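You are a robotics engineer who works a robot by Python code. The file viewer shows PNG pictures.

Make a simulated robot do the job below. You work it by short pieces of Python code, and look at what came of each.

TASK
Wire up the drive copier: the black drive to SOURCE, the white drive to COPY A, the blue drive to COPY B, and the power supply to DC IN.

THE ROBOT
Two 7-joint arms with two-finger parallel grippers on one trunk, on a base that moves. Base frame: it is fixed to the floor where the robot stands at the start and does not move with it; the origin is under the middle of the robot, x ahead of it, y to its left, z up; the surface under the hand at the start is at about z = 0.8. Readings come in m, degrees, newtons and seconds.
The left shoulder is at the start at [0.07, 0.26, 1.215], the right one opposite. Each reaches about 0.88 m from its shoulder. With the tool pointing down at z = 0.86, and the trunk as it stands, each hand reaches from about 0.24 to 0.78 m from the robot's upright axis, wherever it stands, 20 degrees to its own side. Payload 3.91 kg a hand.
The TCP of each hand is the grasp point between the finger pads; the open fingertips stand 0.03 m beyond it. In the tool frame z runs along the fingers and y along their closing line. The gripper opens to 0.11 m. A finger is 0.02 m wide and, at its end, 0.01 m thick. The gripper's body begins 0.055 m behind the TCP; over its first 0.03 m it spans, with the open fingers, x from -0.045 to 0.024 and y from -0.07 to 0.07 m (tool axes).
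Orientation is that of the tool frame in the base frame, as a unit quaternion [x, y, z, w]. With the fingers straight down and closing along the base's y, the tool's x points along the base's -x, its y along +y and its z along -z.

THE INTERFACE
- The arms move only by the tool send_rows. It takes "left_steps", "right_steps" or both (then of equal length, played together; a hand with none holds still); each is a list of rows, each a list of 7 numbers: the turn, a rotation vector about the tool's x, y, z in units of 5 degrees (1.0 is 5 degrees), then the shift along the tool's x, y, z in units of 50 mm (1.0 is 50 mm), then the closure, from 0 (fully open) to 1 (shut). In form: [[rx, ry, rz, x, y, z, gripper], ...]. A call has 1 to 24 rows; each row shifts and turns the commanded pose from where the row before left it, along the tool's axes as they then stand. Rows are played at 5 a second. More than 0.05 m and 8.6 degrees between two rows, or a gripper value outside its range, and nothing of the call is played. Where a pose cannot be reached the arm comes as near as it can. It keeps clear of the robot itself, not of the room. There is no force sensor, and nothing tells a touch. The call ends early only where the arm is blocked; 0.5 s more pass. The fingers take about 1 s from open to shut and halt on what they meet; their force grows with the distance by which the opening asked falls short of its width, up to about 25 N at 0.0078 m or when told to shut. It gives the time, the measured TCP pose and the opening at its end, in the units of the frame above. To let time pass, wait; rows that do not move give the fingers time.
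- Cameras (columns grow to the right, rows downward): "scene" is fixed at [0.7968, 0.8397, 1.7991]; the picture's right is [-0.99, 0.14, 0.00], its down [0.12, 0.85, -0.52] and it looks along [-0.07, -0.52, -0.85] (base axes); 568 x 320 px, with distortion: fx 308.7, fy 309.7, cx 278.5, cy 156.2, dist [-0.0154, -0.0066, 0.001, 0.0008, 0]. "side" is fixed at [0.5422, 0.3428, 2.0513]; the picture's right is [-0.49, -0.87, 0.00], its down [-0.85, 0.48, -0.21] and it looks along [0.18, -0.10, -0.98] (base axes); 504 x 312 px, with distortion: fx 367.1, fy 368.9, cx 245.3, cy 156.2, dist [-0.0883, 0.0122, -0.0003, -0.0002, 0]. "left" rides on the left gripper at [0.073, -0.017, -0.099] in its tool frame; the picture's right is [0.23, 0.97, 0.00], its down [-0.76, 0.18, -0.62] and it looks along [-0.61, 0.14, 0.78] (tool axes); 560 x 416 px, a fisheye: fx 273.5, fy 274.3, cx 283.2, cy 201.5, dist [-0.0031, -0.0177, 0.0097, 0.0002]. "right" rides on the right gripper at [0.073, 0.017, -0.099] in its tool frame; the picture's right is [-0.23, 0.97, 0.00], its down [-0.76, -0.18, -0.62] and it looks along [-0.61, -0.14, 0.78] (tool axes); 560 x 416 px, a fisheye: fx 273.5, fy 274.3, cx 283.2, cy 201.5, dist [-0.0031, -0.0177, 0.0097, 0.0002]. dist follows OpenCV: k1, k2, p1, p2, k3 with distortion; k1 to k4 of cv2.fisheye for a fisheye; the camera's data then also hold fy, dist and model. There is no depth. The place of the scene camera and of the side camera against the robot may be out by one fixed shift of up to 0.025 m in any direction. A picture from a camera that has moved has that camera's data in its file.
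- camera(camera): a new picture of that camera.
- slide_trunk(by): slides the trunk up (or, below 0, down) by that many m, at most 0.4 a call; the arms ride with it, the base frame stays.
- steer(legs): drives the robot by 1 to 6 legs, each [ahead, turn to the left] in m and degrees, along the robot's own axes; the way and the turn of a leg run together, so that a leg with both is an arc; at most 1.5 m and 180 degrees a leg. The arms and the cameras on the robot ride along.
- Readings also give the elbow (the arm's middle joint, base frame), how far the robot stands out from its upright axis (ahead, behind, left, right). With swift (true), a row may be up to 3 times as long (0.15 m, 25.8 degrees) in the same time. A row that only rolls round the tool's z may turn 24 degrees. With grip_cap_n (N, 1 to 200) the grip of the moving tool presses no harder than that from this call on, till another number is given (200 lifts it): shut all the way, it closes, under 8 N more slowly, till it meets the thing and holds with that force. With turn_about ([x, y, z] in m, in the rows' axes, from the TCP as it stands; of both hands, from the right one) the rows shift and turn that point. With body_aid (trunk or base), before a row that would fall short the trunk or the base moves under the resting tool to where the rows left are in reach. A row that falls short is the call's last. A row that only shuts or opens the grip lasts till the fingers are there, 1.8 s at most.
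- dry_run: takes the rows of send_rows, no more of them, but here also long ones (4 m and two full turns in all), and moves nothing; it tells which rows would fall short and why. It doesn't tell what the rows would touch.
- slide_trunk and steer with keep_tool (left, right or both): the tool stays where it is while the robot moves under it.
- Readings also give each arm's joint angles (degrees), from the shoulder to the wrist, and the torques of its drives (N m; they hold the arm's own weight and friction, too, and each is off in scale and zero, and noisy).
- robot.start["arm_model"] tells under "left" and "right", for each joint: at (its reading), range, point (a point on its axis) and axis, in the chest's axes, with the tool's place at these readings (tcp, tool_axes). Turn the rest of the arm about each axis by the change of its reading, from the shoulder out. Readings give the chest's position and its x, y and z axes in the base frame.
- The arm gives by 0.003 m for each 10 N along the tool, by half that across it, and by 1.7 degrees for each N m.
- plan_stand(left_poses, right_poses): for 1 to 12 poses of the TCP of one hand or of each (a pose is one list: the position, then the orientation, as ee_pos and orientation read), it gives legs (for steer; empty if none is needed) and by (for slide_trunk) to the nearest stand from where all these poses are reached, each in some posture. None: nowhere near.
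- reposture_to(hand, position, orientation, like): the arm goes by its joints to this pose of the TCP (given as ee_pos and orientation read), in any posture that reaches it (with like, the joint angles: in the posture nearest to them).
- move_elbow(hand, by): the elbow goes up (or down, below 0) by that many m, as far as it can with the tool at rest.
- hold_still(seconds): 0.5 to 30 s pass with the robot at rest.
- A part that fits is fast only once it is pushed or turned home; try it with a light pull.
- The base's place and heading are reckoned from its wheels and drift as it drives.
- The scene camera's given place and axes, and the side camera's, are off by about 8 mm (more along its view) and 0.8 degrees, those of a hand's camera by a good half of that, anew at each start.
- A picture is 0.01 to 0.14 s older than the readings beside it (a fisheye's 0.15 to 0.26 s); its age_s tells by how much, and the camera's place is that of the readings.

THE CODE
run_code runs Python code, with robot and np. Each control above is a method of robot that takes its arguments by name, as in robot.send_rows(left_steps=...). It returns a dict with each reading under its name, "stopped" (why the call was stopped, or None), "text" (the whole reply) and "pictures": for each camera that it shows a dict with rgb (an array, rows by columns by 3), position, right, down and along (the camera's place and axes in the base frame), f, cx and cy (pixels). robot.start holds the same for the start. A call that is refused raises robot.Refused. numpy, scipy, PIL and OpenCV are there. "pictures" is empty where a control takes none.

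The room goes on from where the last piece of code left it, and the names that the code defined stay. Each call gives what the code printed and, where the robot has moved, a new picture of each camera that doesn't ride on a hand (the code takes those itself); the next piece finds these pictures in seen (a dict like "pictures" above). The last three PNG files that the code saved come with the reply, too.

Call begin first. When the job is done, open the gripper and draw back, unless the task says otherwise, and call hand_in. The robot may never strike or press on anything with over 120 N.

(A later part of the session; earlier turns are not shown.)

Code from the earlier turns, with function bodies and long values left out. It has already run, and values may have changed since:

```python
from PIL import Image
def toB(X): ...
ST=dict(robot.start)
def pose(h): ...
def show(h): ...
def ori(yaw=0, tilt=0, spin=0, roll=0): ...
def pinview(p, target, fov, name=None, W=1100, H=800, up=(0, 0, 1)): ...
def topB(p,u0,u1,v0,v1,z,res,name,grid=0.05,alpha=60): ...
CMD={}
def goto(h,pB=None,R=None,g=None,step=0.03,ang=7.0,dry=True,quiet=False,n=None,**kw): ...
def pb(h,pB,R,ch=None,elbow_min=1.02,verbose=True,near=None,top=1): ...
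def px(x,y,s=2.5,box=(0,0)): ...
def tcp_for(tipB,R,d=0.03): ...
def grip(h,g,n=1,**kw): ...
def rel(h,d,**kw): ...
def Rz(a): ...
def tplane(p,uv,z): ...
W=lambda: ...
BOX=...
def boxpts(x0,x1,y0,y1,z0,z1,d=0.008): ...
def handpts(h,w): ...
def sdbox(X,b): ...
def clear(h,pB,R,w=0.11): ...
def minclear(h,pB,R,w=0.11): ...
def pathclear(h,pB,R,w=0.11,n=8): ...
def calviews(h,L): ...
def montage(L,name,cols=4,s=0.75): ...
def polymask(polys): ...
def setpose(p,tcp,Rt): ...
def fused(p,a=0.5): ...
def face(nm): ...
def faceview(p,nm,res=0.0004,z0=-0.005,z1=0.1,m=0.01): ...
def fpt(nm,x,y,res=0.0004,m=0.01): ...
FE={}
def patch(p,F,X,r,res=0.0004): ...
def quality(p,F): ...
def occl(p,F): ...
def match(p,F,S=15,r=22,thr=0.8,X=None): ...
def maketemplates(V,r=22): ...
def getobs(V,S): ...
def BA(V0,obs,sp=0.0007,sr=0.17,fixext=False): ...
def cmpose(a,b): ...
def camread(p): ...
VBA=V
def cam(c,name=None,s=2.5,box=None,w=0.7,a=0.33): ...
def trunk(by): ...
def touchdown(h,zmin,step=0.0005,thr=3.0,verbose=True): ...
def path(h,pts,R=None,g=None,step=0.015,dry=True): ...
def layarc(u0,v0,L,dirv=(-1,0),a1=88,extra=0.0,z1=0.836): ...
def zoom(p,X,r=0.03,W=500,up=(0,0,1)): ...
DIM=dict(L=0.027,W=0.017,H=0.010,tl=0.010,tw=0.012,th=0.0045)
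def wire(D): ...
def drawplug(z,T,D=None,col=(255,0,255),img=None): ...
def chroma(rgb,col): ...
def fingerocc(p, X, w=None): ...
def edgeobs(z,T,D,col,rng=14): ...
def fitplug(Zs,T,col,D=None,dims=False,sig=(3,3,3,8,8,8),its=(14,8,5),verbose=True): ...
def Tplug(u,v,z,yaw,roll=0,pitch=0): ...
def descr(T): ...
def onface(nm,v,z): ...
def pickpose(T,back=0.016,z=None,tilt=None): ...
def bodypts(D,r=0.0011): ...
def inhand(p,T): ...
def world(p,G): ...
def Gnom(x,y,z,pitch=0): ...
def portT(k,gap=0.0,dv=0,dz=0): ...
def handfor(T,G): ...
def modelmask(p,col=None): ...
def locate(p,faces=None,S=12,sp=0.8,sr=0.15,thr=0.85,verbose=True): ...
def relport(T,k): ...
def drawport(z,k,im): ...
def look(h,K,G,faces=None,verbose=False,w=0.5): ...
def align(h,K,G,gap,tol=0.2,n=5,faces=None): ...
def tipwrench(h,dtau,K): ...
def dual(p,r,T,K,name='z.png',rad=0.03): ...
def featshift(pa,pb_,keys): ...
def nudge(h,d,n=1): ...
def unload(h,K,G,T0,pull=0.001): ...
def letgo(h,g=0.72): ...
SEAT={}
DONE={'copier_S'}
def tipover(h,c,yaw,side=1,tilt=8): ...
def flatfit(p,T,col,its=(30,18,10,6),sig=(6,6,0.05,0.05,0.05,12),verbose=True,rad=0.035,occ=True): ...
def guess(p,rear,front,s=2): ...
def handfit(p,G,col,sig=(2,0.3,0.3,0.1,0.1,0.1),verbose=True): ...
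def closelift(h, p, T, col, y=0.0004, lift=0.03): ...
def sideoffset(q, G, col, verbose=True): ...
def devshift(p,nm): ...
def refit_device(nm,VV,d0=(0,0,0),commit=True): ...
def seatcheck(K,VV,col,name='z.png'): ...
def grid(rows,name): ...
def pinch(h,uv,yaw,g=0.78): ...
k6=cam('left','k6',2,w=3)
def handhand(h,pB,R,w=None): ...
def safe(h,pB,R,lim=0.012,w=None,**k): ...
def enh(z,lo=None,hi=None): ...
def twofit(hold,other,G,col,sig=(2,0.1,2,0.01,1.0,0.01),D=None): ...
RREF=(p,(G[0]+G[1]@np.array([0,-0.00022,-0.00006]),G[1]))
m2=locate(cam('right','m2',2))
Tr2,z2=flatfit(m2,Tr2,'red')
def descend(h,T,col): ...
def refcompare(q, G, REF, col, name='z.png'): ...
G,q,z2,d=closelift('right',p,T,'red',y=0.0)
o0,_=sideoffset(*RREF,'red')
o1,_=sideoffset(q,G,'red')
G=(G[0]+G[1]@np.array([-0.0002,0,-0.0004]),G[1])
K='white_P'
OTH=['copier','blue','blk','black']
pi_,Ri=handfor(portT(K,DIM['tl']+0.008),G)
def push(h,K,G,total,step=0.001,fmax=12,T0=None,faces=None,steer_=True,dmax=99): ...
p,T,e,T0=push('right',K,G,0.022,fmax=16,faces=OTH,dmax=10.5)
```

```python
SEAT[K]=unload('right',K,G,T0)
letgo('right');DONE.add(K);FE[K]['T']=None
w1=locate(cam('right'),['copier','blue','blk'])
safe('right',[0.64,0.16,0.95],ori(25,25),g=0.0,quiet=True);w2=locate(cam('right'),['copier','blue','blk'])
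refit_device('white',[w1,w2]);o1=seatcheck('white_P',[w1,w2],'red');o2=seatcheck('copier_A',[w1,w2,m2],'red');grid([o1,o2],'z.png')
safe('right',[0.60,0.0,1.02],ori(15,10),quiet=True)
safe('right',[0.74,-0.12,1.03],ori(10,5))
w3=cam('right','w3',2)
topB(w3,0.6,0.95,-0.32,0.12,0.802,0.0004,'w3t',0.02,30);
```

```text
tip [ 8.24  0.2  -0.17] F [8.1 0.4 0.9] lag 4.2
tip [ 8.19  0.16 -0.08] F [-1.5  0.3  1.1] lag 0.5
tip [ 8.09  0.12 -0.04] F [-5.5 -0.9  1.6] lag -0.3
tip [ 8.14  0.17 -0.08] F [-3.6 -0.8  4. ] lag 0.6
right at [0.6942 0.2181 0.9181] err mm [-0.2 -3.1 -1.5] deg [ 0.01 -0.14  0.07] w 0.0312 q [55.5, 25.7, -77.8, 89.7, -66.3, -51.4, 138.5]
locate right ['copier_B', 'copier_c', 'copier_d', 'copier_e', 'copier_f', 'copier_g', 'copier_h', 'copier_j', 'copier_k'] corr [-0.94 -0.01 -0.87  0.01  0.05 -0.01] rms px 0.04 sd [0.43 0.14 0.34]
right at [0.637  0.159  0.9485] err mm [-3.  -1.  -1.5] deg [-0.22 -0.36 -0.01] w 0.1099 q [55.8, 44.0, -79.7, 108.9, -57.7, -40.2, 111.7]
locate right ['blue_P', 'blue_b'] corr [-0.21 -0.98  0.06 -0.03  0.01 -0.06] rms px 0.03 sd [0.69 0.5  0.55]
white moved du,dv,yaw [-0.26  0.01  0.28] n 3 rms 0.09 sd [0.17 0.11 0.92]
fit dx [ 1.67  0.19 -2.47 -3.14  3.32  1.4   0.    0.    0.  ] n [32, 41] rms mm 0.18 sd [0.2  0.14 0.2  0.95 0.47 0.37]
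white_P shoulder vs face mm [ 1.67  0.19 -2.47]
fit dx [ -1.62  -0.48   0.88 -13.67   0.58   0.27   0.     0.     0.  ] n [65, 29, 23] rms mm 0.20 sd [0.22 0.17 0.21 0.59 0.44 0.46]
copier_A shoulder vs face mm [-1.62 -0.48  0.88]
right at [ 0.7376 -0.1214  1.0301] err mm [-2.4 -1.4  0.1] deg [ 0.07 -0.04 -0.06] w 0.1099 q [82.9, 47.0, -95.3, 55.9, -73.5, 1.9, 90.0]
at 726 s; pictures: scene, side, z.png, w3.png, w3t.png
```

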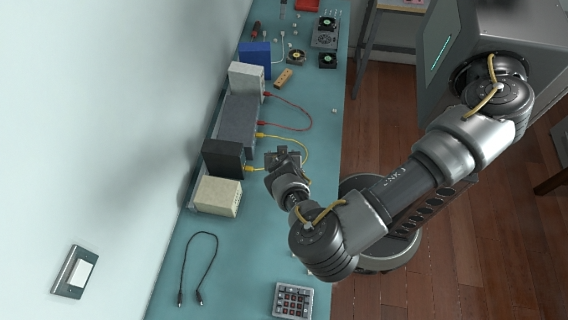

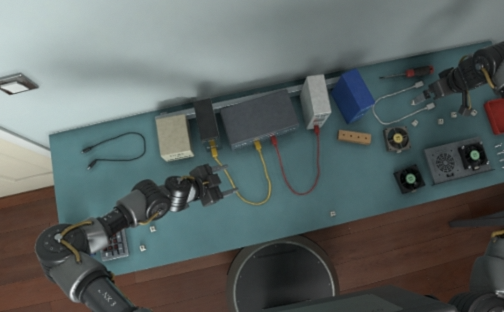

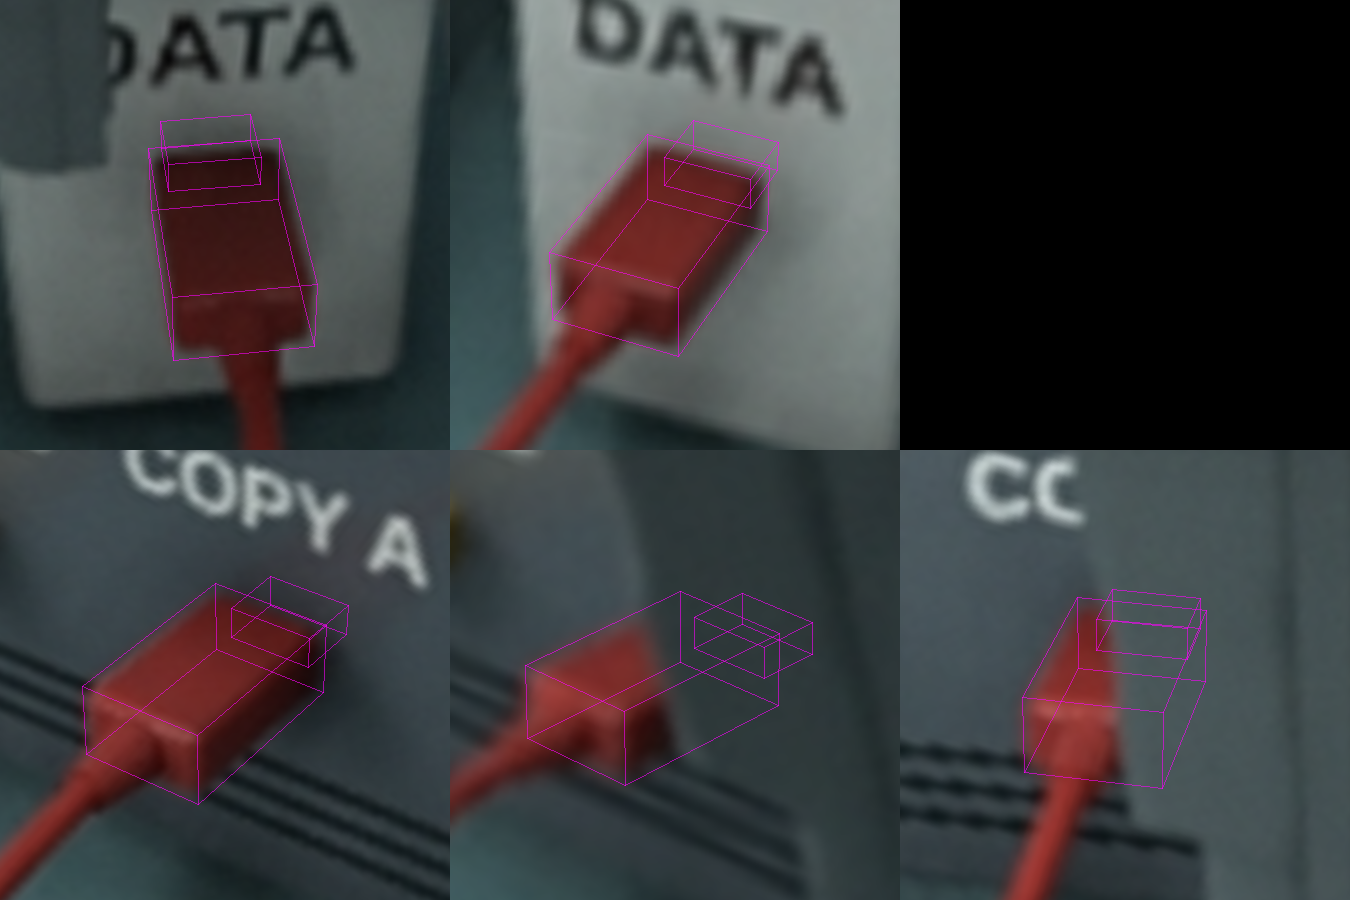

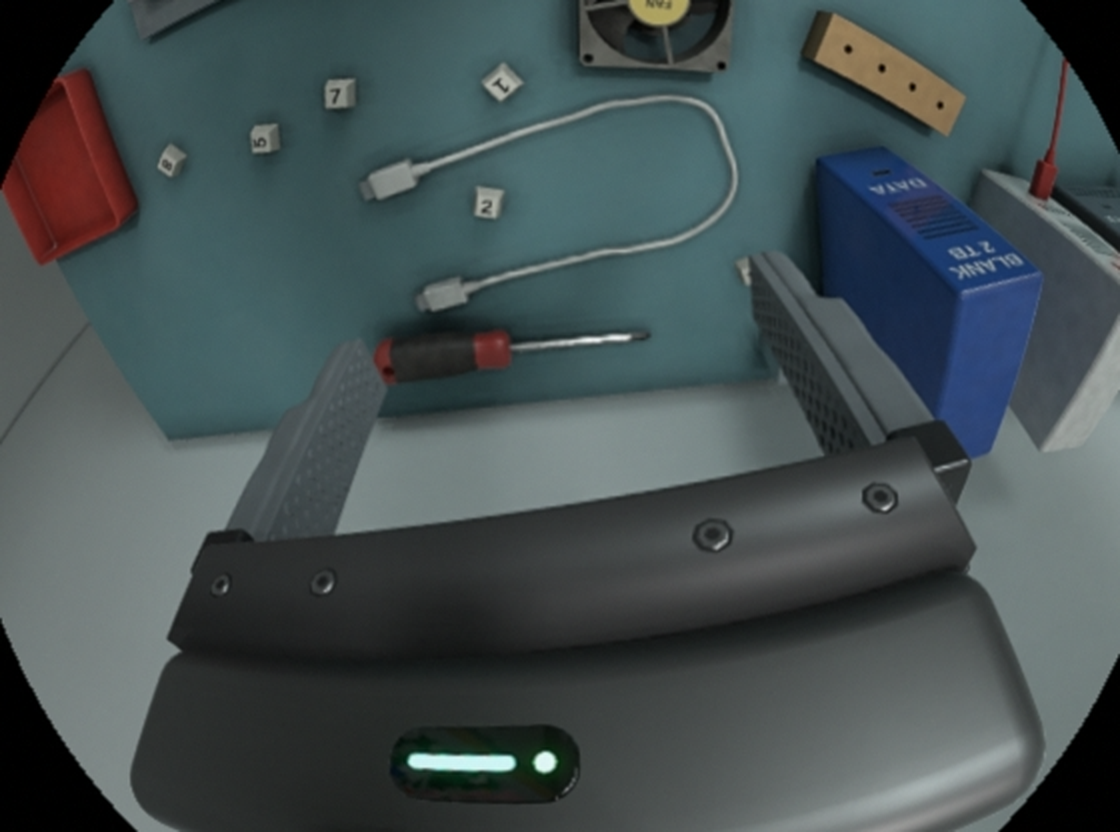

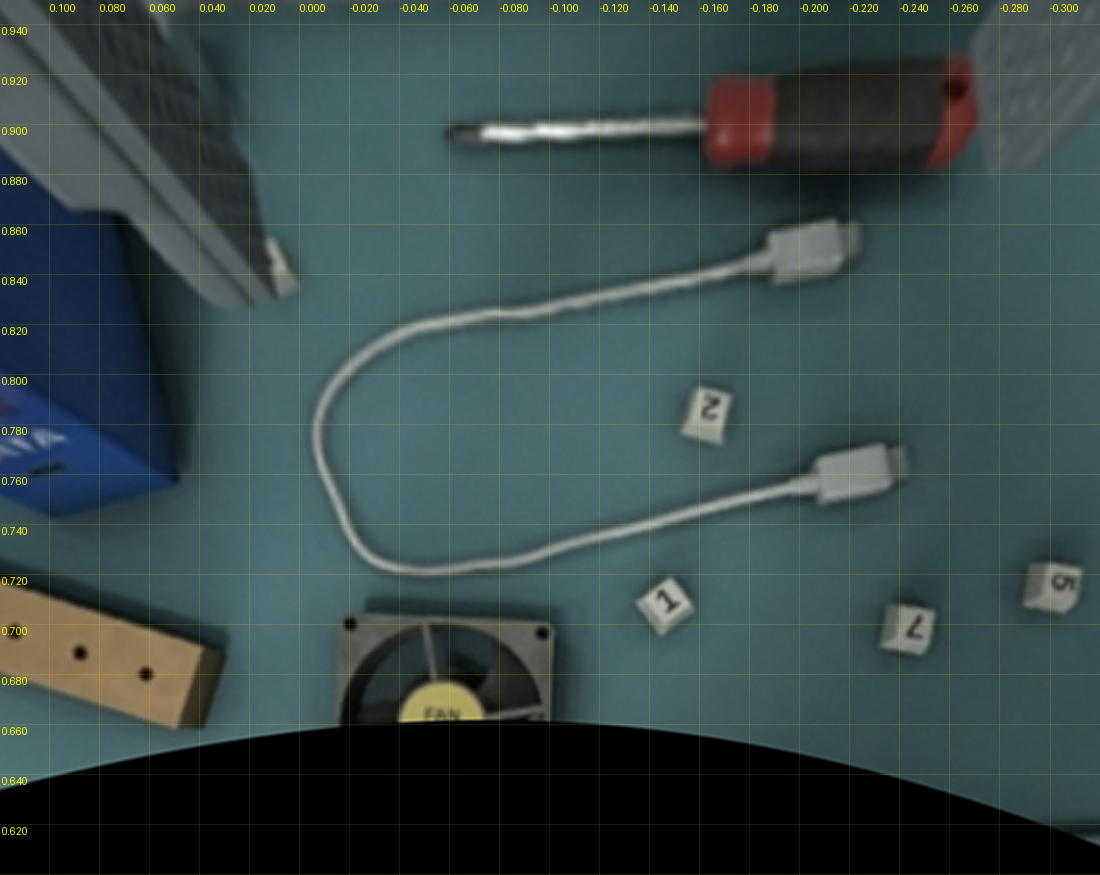

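```python
topB(w3,0.6,0.80,-0.14,0.06,0.825,0.0004,'w3u',0.02,30)
topB(VBA[26],0.40,0.80,-0.2,0.26,0.825,0.0005,'w3v',0.02,30)
for uv in [(190,422),(935,540)]: print(tplane(k6,px(*uv,2),-0.055))
BOX['fan1']=((0.615,-0.10),(0.615,-0.015),0.088,0.028);WALL=0.915
for th in(28,32,35):
    R=ori(17,th);low=np.array([0.76,-0.011,0.8005]);tip=low-toB(R[:,0])*0.01+0.003*np.array([np.cos(np.radians(17)),np.sin(np.radians(17)),0])*-0.5
    print(th,tcp_for(tip,R),clear('right',tcp_for(tip,R),R,0.024))
```

```text
[ 0.022  -0.0554 -0.055 ]
[ 0.0225  0.0563 -0.055 ]
28 [ 0.7535 -0.013   0.8317] {'finger': (0.0005, 'table'), 'body': (0.0041, 'blue'), 'cam': (0.0274, 'fan1')}
32 [ 0.7515 -0.0136  0.8312] {'finger': (0.0005, 'table'), 'body': (0.0111, 'blue'), 'cam': (0.0181, 'fan1')}
35 [ 0.7499 -0.0141  0.8308] {'finger': (0.0005, 'table'), 'body': (0.0164, 'blue'), 'cam': (0.011, 'fan1')}
at 726 s; pictures: w3u.png, w3v.png
```

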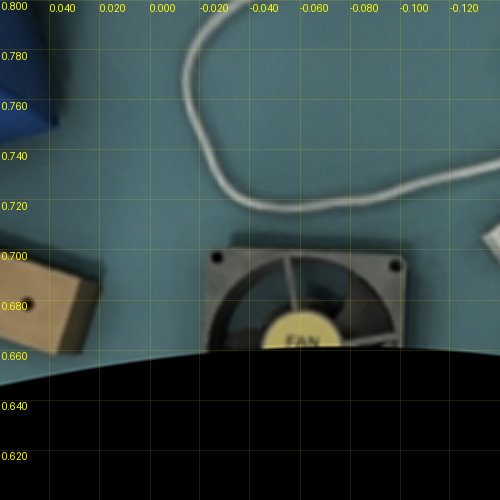

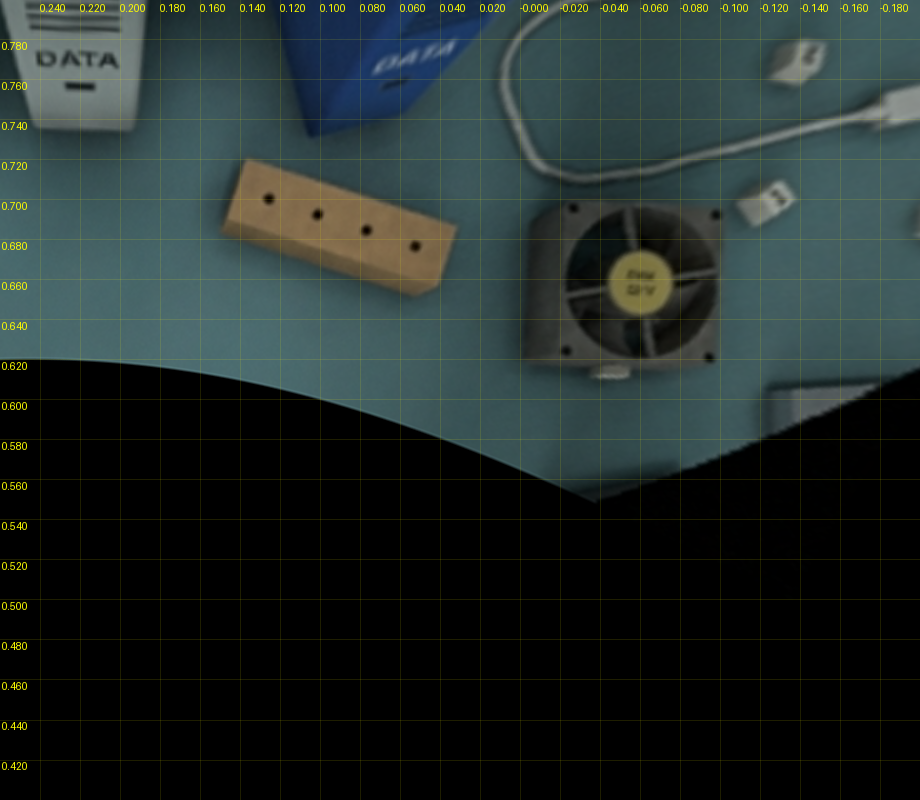

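```python
R=ori(20,31);fw_=np.array([np.cos(np.radians(20)),np.sin(np.radians(20)),0])
low=np.array([0.756,-0.0125,0.8005])-0.001*fw_;tip=low-toB(R[:,0])*0.01;pp=tcp_for(tip,R);print(pp,clear('right',pp,R,0.024))
pb('right',pp,R,near=np.array(ST['right_joint angles']))
goto('right',[0.70,-0.06,1.0],R,g=0.8,quiet=True)
safe('right',pp+[-0.012,-0.008,0.06],R,lim=0.008)
safe('right',pp+[0,0,0.02],R,lim=0.008,step=0.01)
w4=cam('right','w4',2,a=0)
topB(w4,0.70,0.82,-0.07,0.06,0.802,0.0002,'w4t',0.01,30);print(toB(w4['tcp']))
```

```text
[ 0.7486 -0.0152  0.8314] {'finger': (0.0005, 'table'), 'body': (0.0159, 'blue'), 'cam': (0.0204, 'fan1')}
right [ 0.749 -0.015  0.831] 51 [ 55.  43. -96.  62. -20.  -5.  83.] [ 0.44 -0.11  1.21]
right at [ 0.6973 -0.062   0.9987] err mm [-2.7 -2.  -1.3] deg [-0.37  0.04 -0.05] w 0.0216 q [66.1, 66.4, -87.5, 95.0, -39.8, -13.1, 90.1]
right at [ 0.7339 -0.0245  0.8912] err mm [-2.7 -1.3 -0.2] deg [-0.26  0.07 -0.02] w 0.0216 q [56.5, 52.2, -88.5, 76.4, -28.8, -12.0, 83.5]
right at [ 0.7475 -0.0166  0.8509] err mm [-1.1 -1.4 -0.5] deg [-0.25  0.04 -0.01] w 0.0216 q [54.3, 46.2, -90.1, 66.5, -24.7, -8.6, 81.4]
[ 0.7469 -0.0169  0.8514]
at 732 s; pictures: scene, side, w4.png, w4t.png
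```

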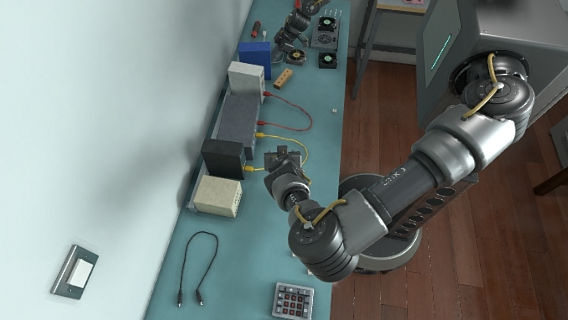

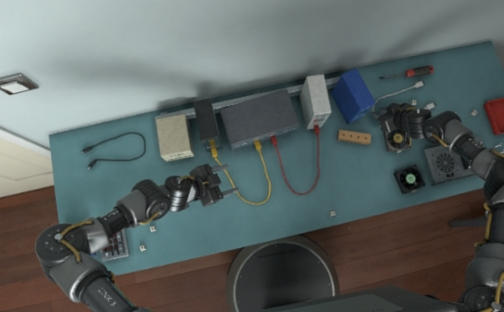

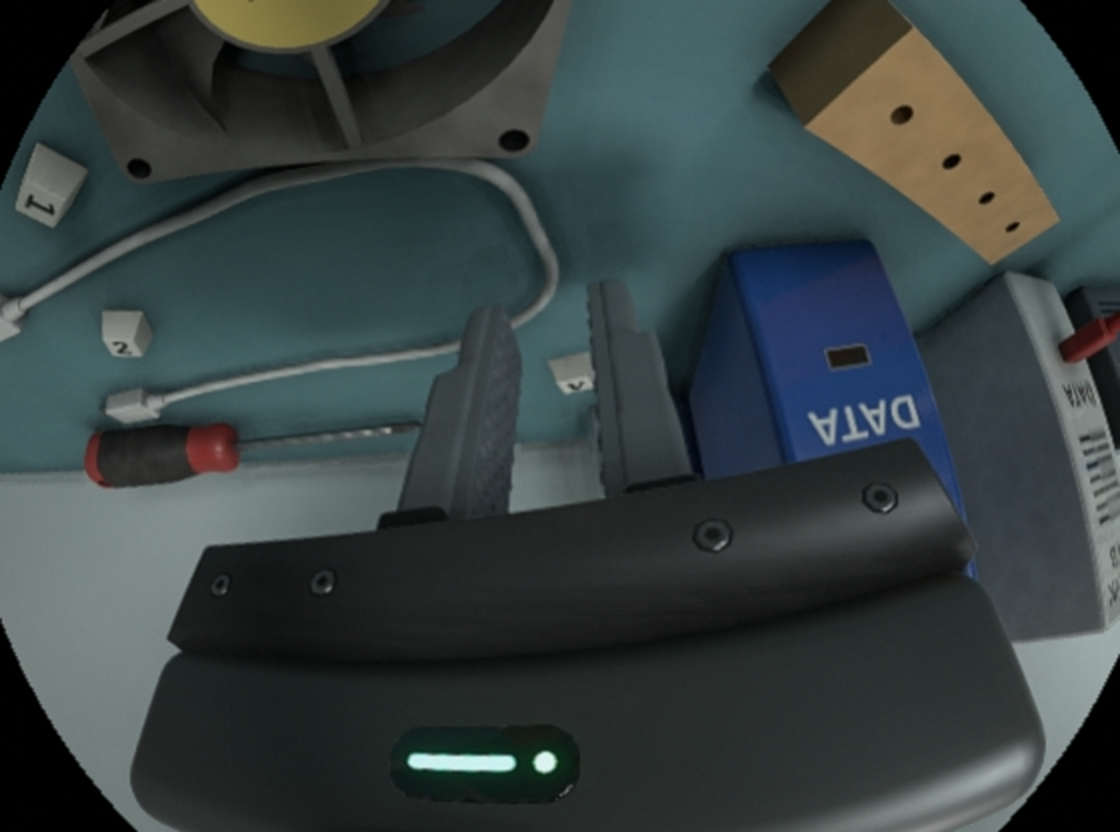

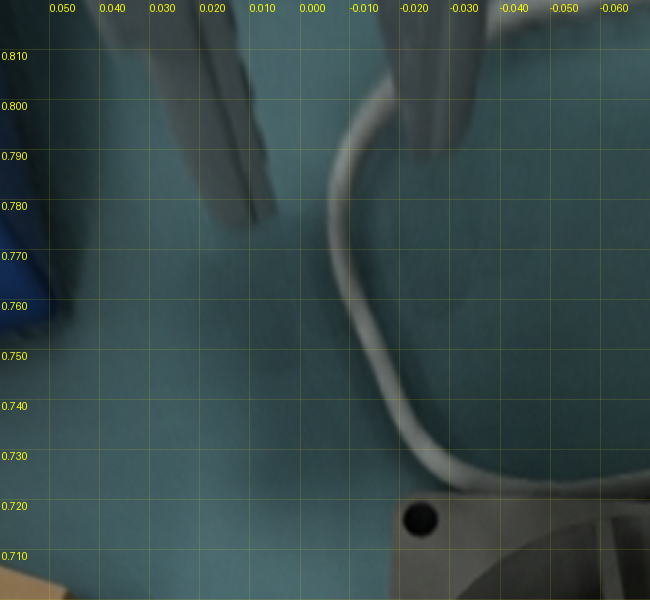

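```python
import inspect
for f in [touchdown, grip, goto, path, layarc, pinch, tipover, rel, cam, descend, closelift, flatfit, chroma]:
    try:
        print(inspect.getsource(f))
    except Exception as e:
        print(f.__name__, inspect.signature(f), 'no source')
print(pp)
show()
cam('right','r.png',2)
```

```text
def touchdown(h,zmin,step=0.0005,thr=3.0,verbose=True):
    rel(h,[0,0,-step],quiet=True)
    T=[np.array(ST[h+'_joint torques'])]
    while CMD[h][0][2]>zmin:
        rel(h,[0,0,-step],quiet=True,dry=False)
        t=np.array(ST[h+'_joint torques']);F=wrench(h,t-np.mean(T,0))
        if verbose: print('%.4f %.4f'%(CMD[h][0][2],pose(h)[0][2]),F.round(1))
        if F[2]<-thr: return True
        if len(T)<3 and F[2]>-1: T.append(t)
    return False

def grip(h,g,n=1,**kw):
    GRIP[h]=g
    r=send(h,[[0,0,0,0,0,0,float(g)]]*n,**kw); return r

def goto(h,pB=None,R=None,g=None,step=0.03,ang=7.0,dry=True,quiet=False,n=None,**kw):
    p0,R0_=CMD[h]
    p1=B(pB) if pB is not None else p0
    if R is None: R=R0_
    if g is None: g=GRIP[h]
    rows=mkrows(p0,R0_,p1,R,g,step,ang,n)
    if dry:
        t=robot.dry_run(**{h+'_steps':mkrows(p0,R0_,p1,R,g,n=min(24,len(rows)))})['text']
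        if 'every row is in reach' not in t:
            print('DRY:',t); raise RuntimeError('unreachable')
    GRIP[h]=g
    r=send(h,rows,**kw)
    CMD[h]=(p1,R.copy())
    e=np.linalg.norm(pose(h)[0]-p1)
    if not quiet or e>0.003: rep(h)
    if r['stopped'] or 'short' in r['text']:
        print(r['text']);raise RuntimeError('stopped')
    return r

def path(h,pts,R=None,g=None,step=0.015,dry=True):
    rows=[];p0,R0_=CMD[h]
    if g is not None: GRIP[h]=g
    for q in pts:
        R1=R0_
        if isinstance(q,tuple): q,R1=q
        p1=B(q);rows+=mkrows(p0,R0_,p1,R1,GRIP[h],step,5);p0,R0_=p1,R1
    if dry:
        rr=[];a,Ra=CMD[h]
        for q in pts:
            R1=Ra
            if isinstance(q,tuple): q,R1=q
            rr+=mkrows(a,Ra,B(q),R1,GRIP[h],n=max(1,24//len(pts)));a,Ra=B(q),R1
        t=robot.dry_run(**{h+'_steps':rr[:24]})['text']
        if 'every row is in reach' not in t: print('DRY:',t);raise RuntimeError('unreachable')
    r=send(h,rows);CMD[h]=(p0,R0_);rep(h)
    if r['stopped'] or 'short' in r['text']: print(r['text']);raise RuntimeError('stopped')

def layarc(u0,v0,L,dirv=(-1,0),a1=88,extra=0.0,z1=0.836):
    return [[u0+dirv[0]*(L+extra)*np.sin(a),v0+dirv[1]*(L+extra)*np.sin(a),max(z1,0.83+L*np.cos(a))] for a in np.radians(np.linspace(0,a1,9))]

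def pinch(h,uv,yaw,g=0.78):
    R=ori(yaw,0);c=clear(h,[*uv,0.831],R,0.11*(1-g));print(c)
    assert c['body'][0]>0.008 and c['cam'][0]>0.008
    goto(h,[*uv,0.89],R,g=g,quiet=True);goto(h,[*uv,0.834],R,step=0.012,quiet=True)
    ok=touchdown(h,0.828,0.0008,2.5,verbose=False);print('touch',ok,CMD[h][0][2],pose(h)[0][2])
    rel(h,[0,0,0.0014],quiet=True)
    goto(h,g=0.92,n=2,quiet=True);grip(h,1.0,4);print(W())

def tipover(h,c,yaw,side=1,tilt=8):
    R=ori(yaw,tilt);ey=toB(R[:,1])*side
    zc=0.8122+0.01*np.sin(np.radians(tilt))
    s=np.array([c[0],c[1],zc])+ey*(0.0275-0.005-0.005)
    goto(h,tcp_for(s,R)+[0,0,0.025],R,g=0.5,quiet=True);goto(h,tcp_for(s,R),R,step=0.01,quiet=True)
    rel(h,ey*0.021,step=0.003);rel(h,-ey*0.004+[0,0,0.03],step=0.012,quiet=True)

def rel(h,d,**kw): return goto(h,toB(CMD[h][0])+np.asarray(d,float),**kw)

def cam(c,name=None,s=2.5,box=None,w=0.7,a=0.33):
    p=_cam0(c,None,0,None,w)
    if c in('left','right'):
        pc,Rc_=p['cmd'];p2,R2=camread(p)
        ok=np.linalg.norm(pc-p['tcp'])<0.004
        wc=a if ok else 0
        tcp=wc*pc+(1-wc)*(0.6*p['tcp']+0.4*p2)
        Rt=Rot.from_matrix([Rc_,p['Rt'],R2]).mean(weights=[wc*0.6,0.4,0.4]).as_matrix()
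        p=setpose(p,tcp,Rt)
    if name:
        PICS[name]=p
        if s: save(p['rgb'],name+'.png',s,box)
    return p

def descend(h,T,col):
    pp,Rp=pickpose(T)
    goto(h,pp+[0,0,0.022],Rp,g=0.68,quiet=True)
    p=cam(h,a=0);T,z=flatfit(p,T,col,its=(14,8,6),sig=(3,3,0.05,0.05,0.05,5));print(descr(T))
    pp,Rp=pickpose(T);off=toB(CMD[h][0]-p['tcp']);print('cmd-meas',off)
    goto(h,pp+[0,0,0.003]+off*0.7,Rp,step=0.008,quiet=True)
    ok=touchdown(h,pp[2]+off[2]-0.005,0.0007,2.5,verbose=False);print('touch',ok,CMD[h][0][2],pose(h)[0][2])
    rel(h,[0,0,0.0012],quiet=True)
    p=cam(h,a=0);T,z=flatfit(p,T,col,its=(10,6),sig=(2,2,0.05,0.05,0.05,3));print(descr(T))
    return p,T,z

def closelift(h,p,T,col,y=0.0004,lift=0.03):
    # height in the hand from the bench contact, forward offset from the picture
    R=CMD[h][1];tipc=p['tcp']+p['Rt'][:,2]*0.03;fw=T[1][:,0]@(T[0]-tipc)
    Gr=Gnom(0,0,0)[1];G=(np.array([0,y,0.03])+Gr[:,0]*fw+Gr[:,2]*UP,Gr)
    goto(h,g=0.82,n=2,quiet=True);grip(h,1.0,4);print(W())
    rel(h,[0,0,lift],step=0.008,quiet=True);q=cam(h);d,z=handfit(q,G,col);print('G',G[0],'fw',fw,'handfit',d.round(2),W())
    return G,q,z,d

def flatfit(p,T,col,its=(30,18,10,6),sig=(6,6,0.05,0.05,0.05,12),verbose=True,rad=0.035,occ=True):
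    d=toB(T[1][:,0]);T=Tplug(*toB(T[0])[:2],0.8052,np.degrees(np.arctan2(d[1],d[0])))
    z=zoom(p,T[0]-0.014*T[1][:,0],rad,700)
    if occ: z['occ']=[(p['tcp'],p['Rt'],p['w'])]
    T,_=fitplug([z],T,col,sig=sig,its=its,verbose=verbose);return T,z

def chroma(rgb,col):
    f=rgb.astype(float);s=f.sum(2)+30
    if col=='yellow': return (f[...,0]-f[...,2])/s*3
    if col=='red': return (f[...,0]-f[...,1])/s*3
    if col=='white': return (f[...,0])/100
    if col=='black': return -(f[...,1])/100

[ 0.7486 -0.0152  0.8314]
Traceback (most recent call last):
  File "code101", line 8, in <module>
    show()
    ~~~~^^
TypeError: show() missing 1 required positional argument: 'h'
at 732 s; pictures: none, as the robot has not moved
```

```python
print(DIM, BOX, DONE)
p=cam('right','r',2)
```

```text
{'L': 0.0275, 'W': 0.0168, 'H': 0.0102, 'tl': 0.0092, 'tw': 0.012, 'th': 0.0045} {'blue': ((np.float64(0.7540468571068705), 0.046), (np.float64(0.7403663220529801), 0.099), 0.13, 0.17), 'white': ((np.float64(0.7451775277628669), np.float64(0.19150826209012806)), (np.float64(0.7463502315735764), np.float64(0.24651458702362786)), 0.13, 0.17), 'copier': ((np.float64(0.7440879951972752), 0.283), (np.float64(0.7121327949798771), 0.515), 0.135, 0.092), 'black': ((np.float64(0.7266526182938207), np.float64(0.5470847921422272)), (np.float64(0.7236799813566688), np.float64(0.6020878146518842)), 0.13, 0.17), 'psu': ((np.float64(0.7178771035397944), 0.6455), (np.float64(0.7156640214951808), 0.746), 0.13, 0.086), 'block': ((0.6604, 0.0354), (0.6929, 0.1415), 0.03, 0.03), 'fan1': ((0.615, -0.1), (0.615, -0.015), 0.088, 0.028), 'fan2': ((0.45, -0.14), (0.45, -0.03), 0.09, 0.035), 'keypad': ((0.44, 0.91), (0.44, 1.13), 0.14, 0.035)} {'copier_A', 'black_P', 'copier_S', 'white_P'}
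at 733 s; pictures: scene, side, r.png
```

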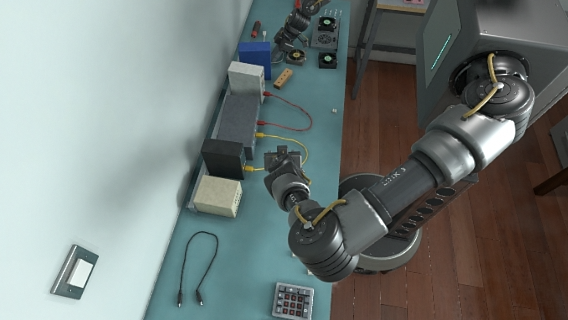

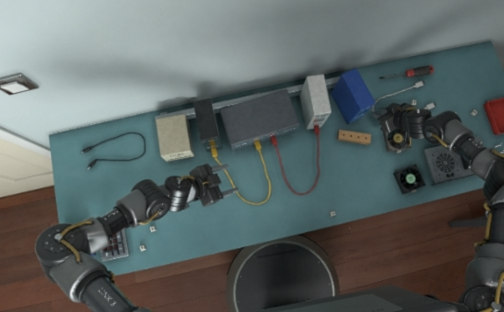

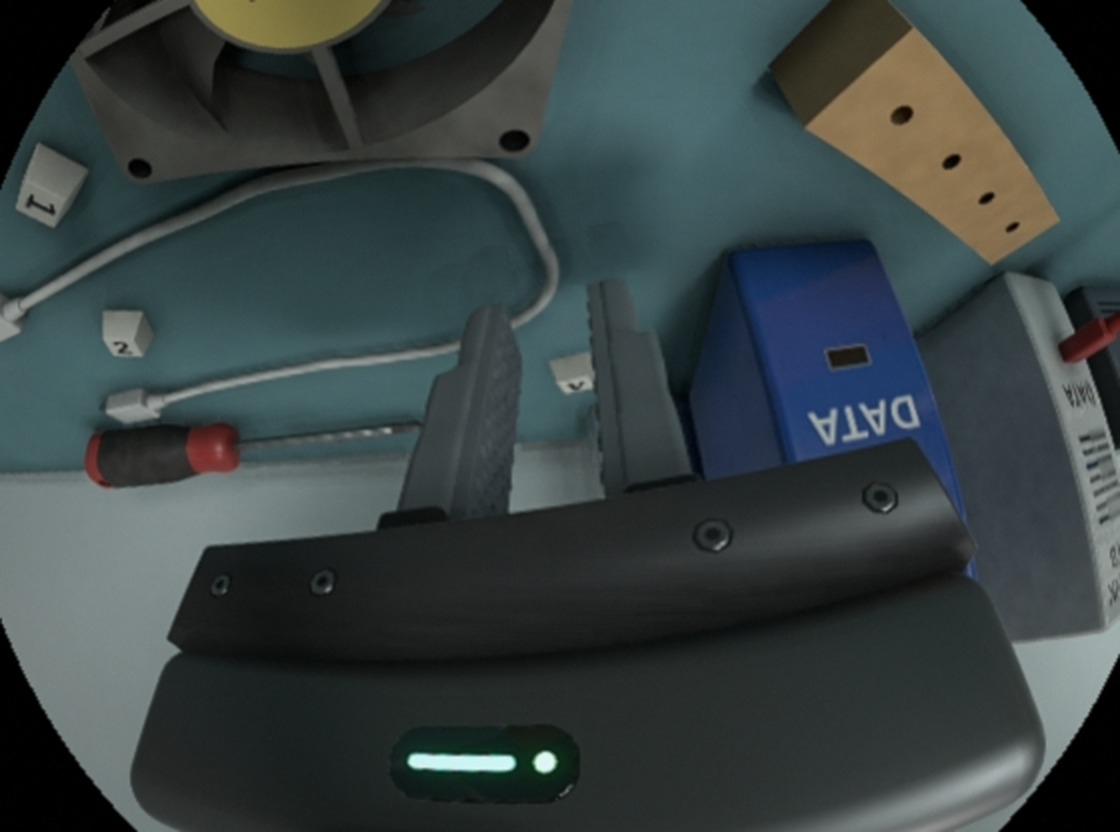

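```python
h='right'
goto(h,pp+[0.001,0.001,0.003],step=0.008)
ok=touchdown(h,pp[2]-0.004,0.0007,2.5,verbose=True);print(ok)
rel(h,[0,0,0.001],quiet=True)
p=cam('right','r',2)
```

```text
right at [ 0.7489 -0.0152  0.8348] err mm [-0.6 -1.   0.4] deg [-0.3   0.17 -0.01] w 0.0216 q [52.9, 44.3, -90.1, 62.8, -23.2, -7.2, 80.2]
0.8330 0.8340 [ 0.3  0.6 -0.7]
right at [ 0.7476 -0.0165  0.8317] err mm [-2.  -2.3 -0.6] deg [-0.19 -0.05 -0.12] w 0.0216 q [52.6, 44.0, -90.1, 62.2, -22.9, -7.0, 80.0]
0.8323 0.8317 [ 1.2  0.3 -1.9]
right at [ 0.7476 -0.0165  0.8317] err mm [-2.  -2.3  0.1] deg [-0.19 -0.05 -0.12] w 0.0216 q [52.6, 44.0, -90.1, 62.2, -22.9, -7.0, 80.0]
0.8316 0.8317 [-0.9 -0.3  1.7]
0.8309 0.8308 [ 1.3  0.4 -2.2]
0.8302 0.8308 [-2.1 -0.1  1.1]
right at [ 0.7485 -0.0167  0.8308] err mm [-1.1 -2.5  1.3] deg [-0.08 -0.13  0.02] w 0.0213 q [52.3, 44.0, -90.0, 62.0, -22.5, -6.8, 79.9]
0.8295 0.8308 [-0.7 -0.5 -4. ]
True
at 737 s; pictures: scene, side, r.png
```

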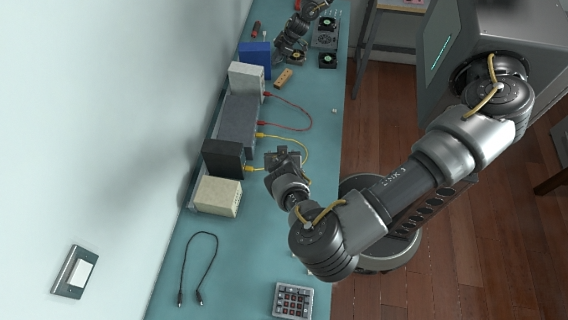

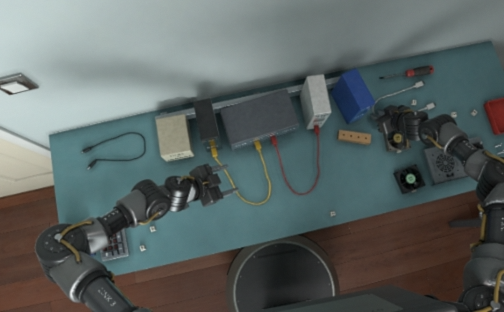

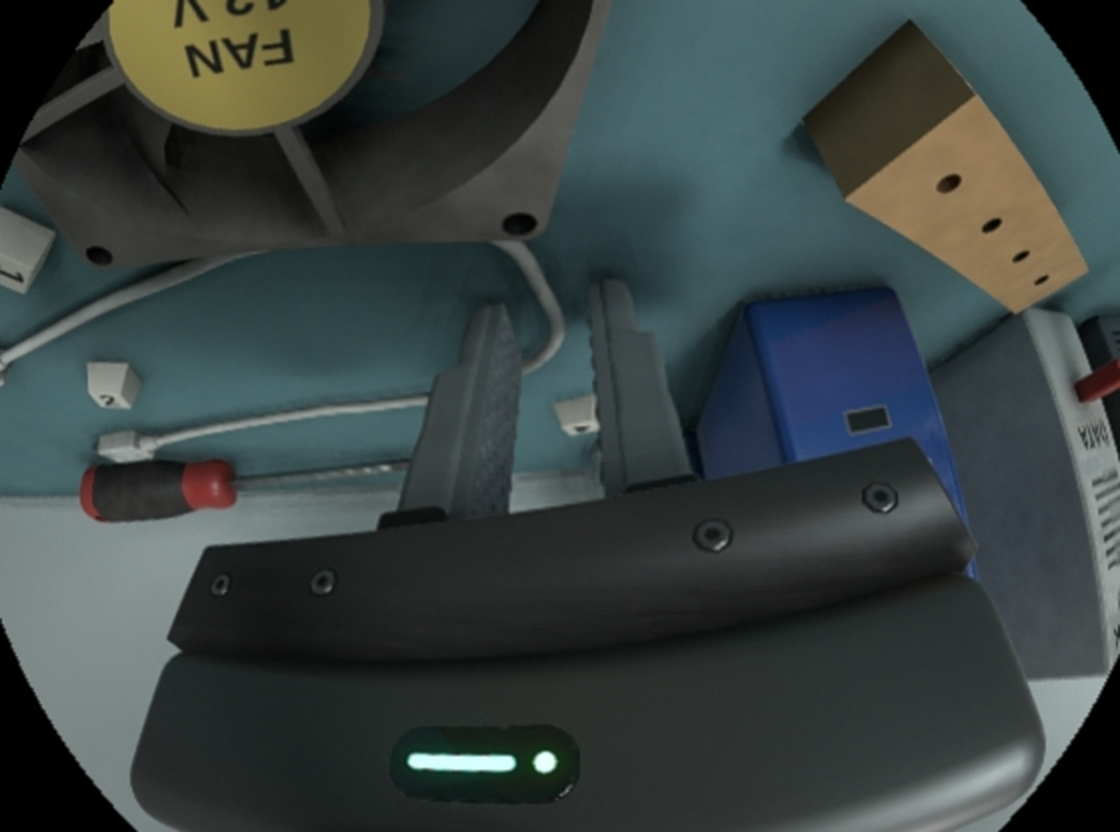

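```python
rel(h,[0,0,0.0005],quiet=True)
goto(h,g=0.92,n=2,quiet=True);grip(h,1.0,4);print(W())
rel(h,[0.003,-0.002,0.03],step=0.008);print(W())
p=cam('right','r',2)
```

```text
right at [ 0.7466 -0.0156  0.8319] err mm [-3.  -1.4  0.9] deg [-0.18 -0.17 -0.01] w 0.0215 q [52.3, 44.1, -89.9, 62.3, -22.4, -7.0, 79.9]
(0.0664, 0.0023)
right at [ 0.751  -0.0172  0.86  ] err mm [-1.6 -1.  -1. ] deg [-0.15 -0.16 -0.12] w 0.0022 q [54.5, 46.8, -88.6, 67.3, -26.0, -9.0, 81.1]
(0.0664, 0.0022)
at 743 s; pictures: scene, side, r.png
```

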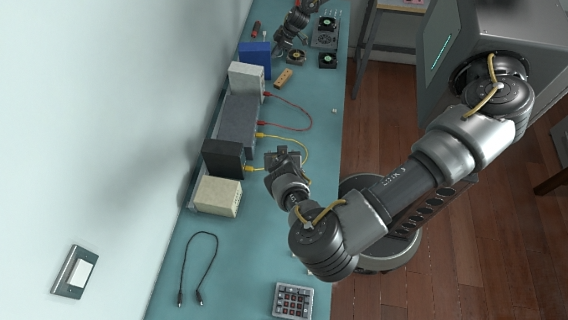

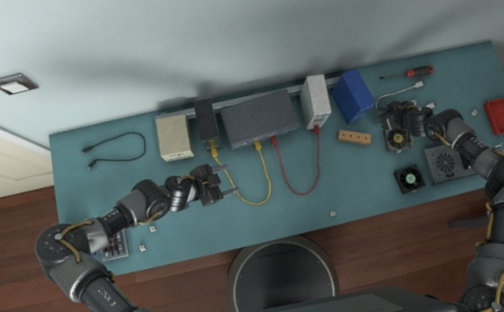

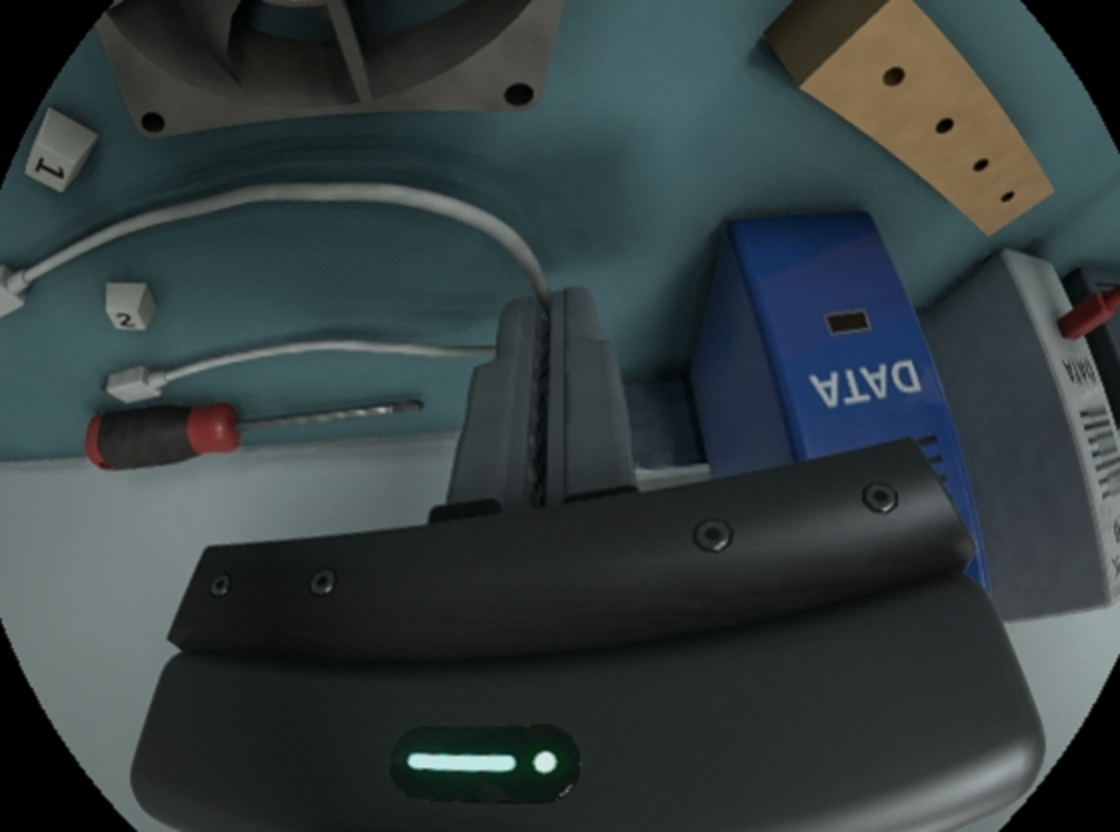

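```python
c=np.array([0.800,-0.235]);p0=np.array([0.7496,-0.0142]);L=0.222;dv=(p0-c)/np.linalg.norm(p0-c)
arc=[[*(c+dv*L*np.cos(a)),0.8314+L*np.sin(a)] for a in np.radians([15,25,35,45,55])]
print(np.round(arc,3))
for a in arc: print(clear(h,a,CMD[h][1],0.003))
path(h,arc,step=0.012);print(W())
p=cam('right','r',2)
```

```text
[[ 0.752 -0.026  0.889]
 [ 0.755 -0.039  0.925]
 [ 0.76  -0.058  0.959]
 [ 0.765 -0.082  0.988]
 [ 0.772 -0.111  1.013]]
{'finger': (0.0468, 'blue'), 'body': (0.0162, 'blue'), 'cam': (0.0779, 'fan1')}
{'finger': (0.0599, 'blue'), 'body': (0.0327, 'blue'), 'cam': (0.1143, 'fan1')}
{'finger': (0.0792, 'blue'), 'body': (0.0678, 'blue'), 'cam': (0.1318, 'blue')}
{'finger': (0.1053, 'blue'), 'body': (0.1032, 'blue'), 'cam': (0.1558, 'blue')}
{'finger': (0.1168, 'wall'), 'body': (0.1098, 'wall'), 'cam': (0.1857, 'blue')}
right at [ 0.7701 -0.1118  1.0132] err mm [-1.5 -1.  -0.1] deg [-0.15 -0.16 -0.12] w 0.002 q [70.9, 58.8, -87.0, 71.8, -43.4, -0.7, 80.8]
(0.0664, 0.002)
at 748 s; pictures: scene, side, r.png
```

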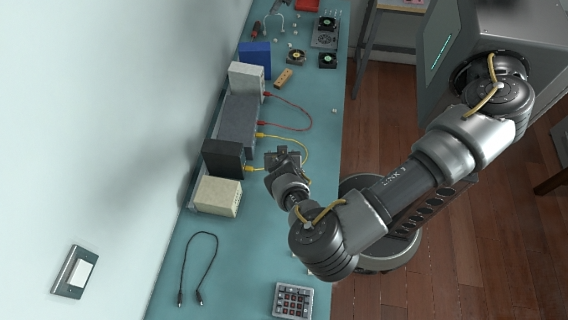

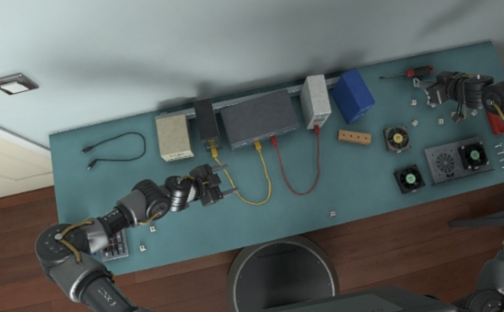

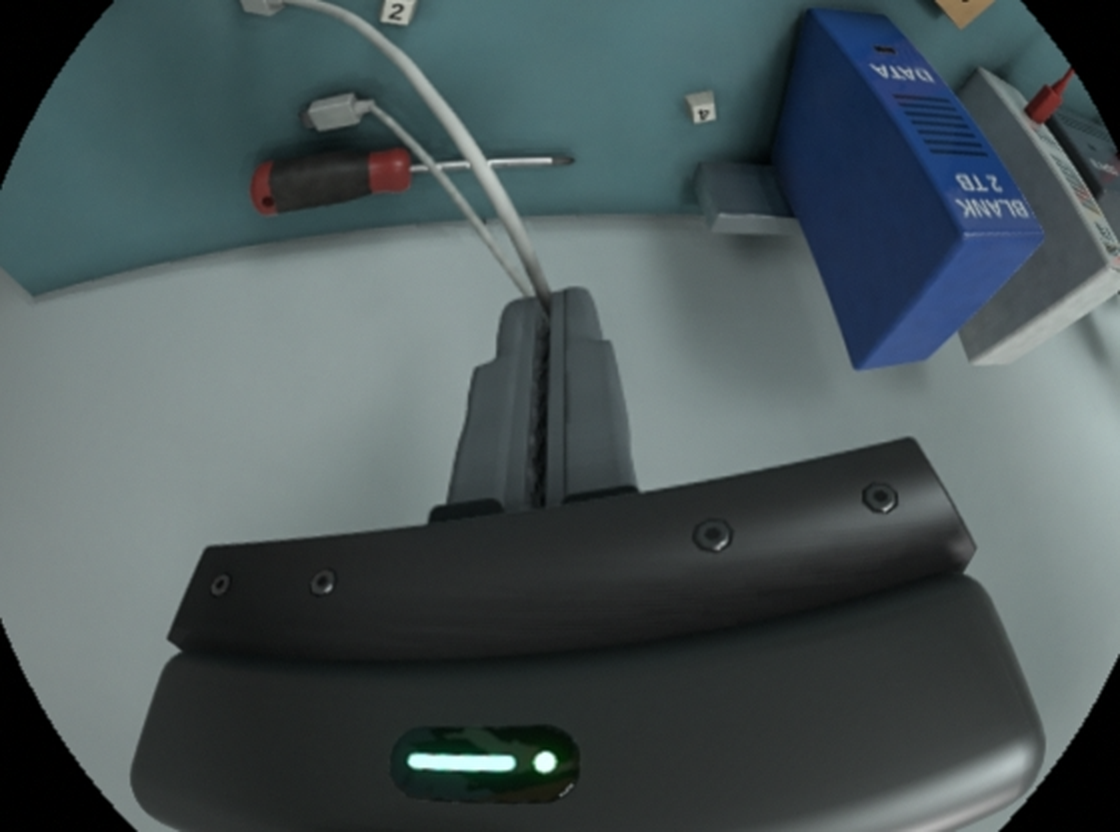

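```python
arc=[[*(c+dv*L*np.cos(a)),0.8314+L*np.sin(a)] for a in np.radians([65,75,84])]
arc+=[[0.795,-0.215,1.08],[0.79,-0.21,1.125]]
for a in arc: print(clear(h,a,CMD[h][1],0.003))
path(h,arc,step=0.012);print(W())
p=cam('right','r',2)
```

```text
{'finger': (0.1094, 'wall'), 'body': (0.1023, 'wall'), 'cam': (0.2121, 'wall')}
{'finger': (0.1013, 'wall'), 'body': (0.0942, 'wall'), 'cam': (0.204, 'wall')}
{'finger': (0.0937, 'wall'), 'body': (0.0866, 'wall'), 'cam': (0.1964, 'wall')}
{'finger': (0.0935, 'wall'), 'body': (0.0864, 'wall'), 'cam': (0.1963, 'wall')}
{'finger': (0.0985, 'wall'), 'body': (0.0914, 'wall'), 'cam': (0.2013, 'wall')}
right at [ 0.7871 -0.2103  1.1247] err mm [-2.9 -0.3 -0.3] deg [-0.15 -0.16 -0.12] w 0.002 q [88.2, 58.0, -92.5, 50.8, -57.8, 14.9, 67.5]
(0.0664, 0.002)
at 753 s; pictures: scene, side, r.png
```

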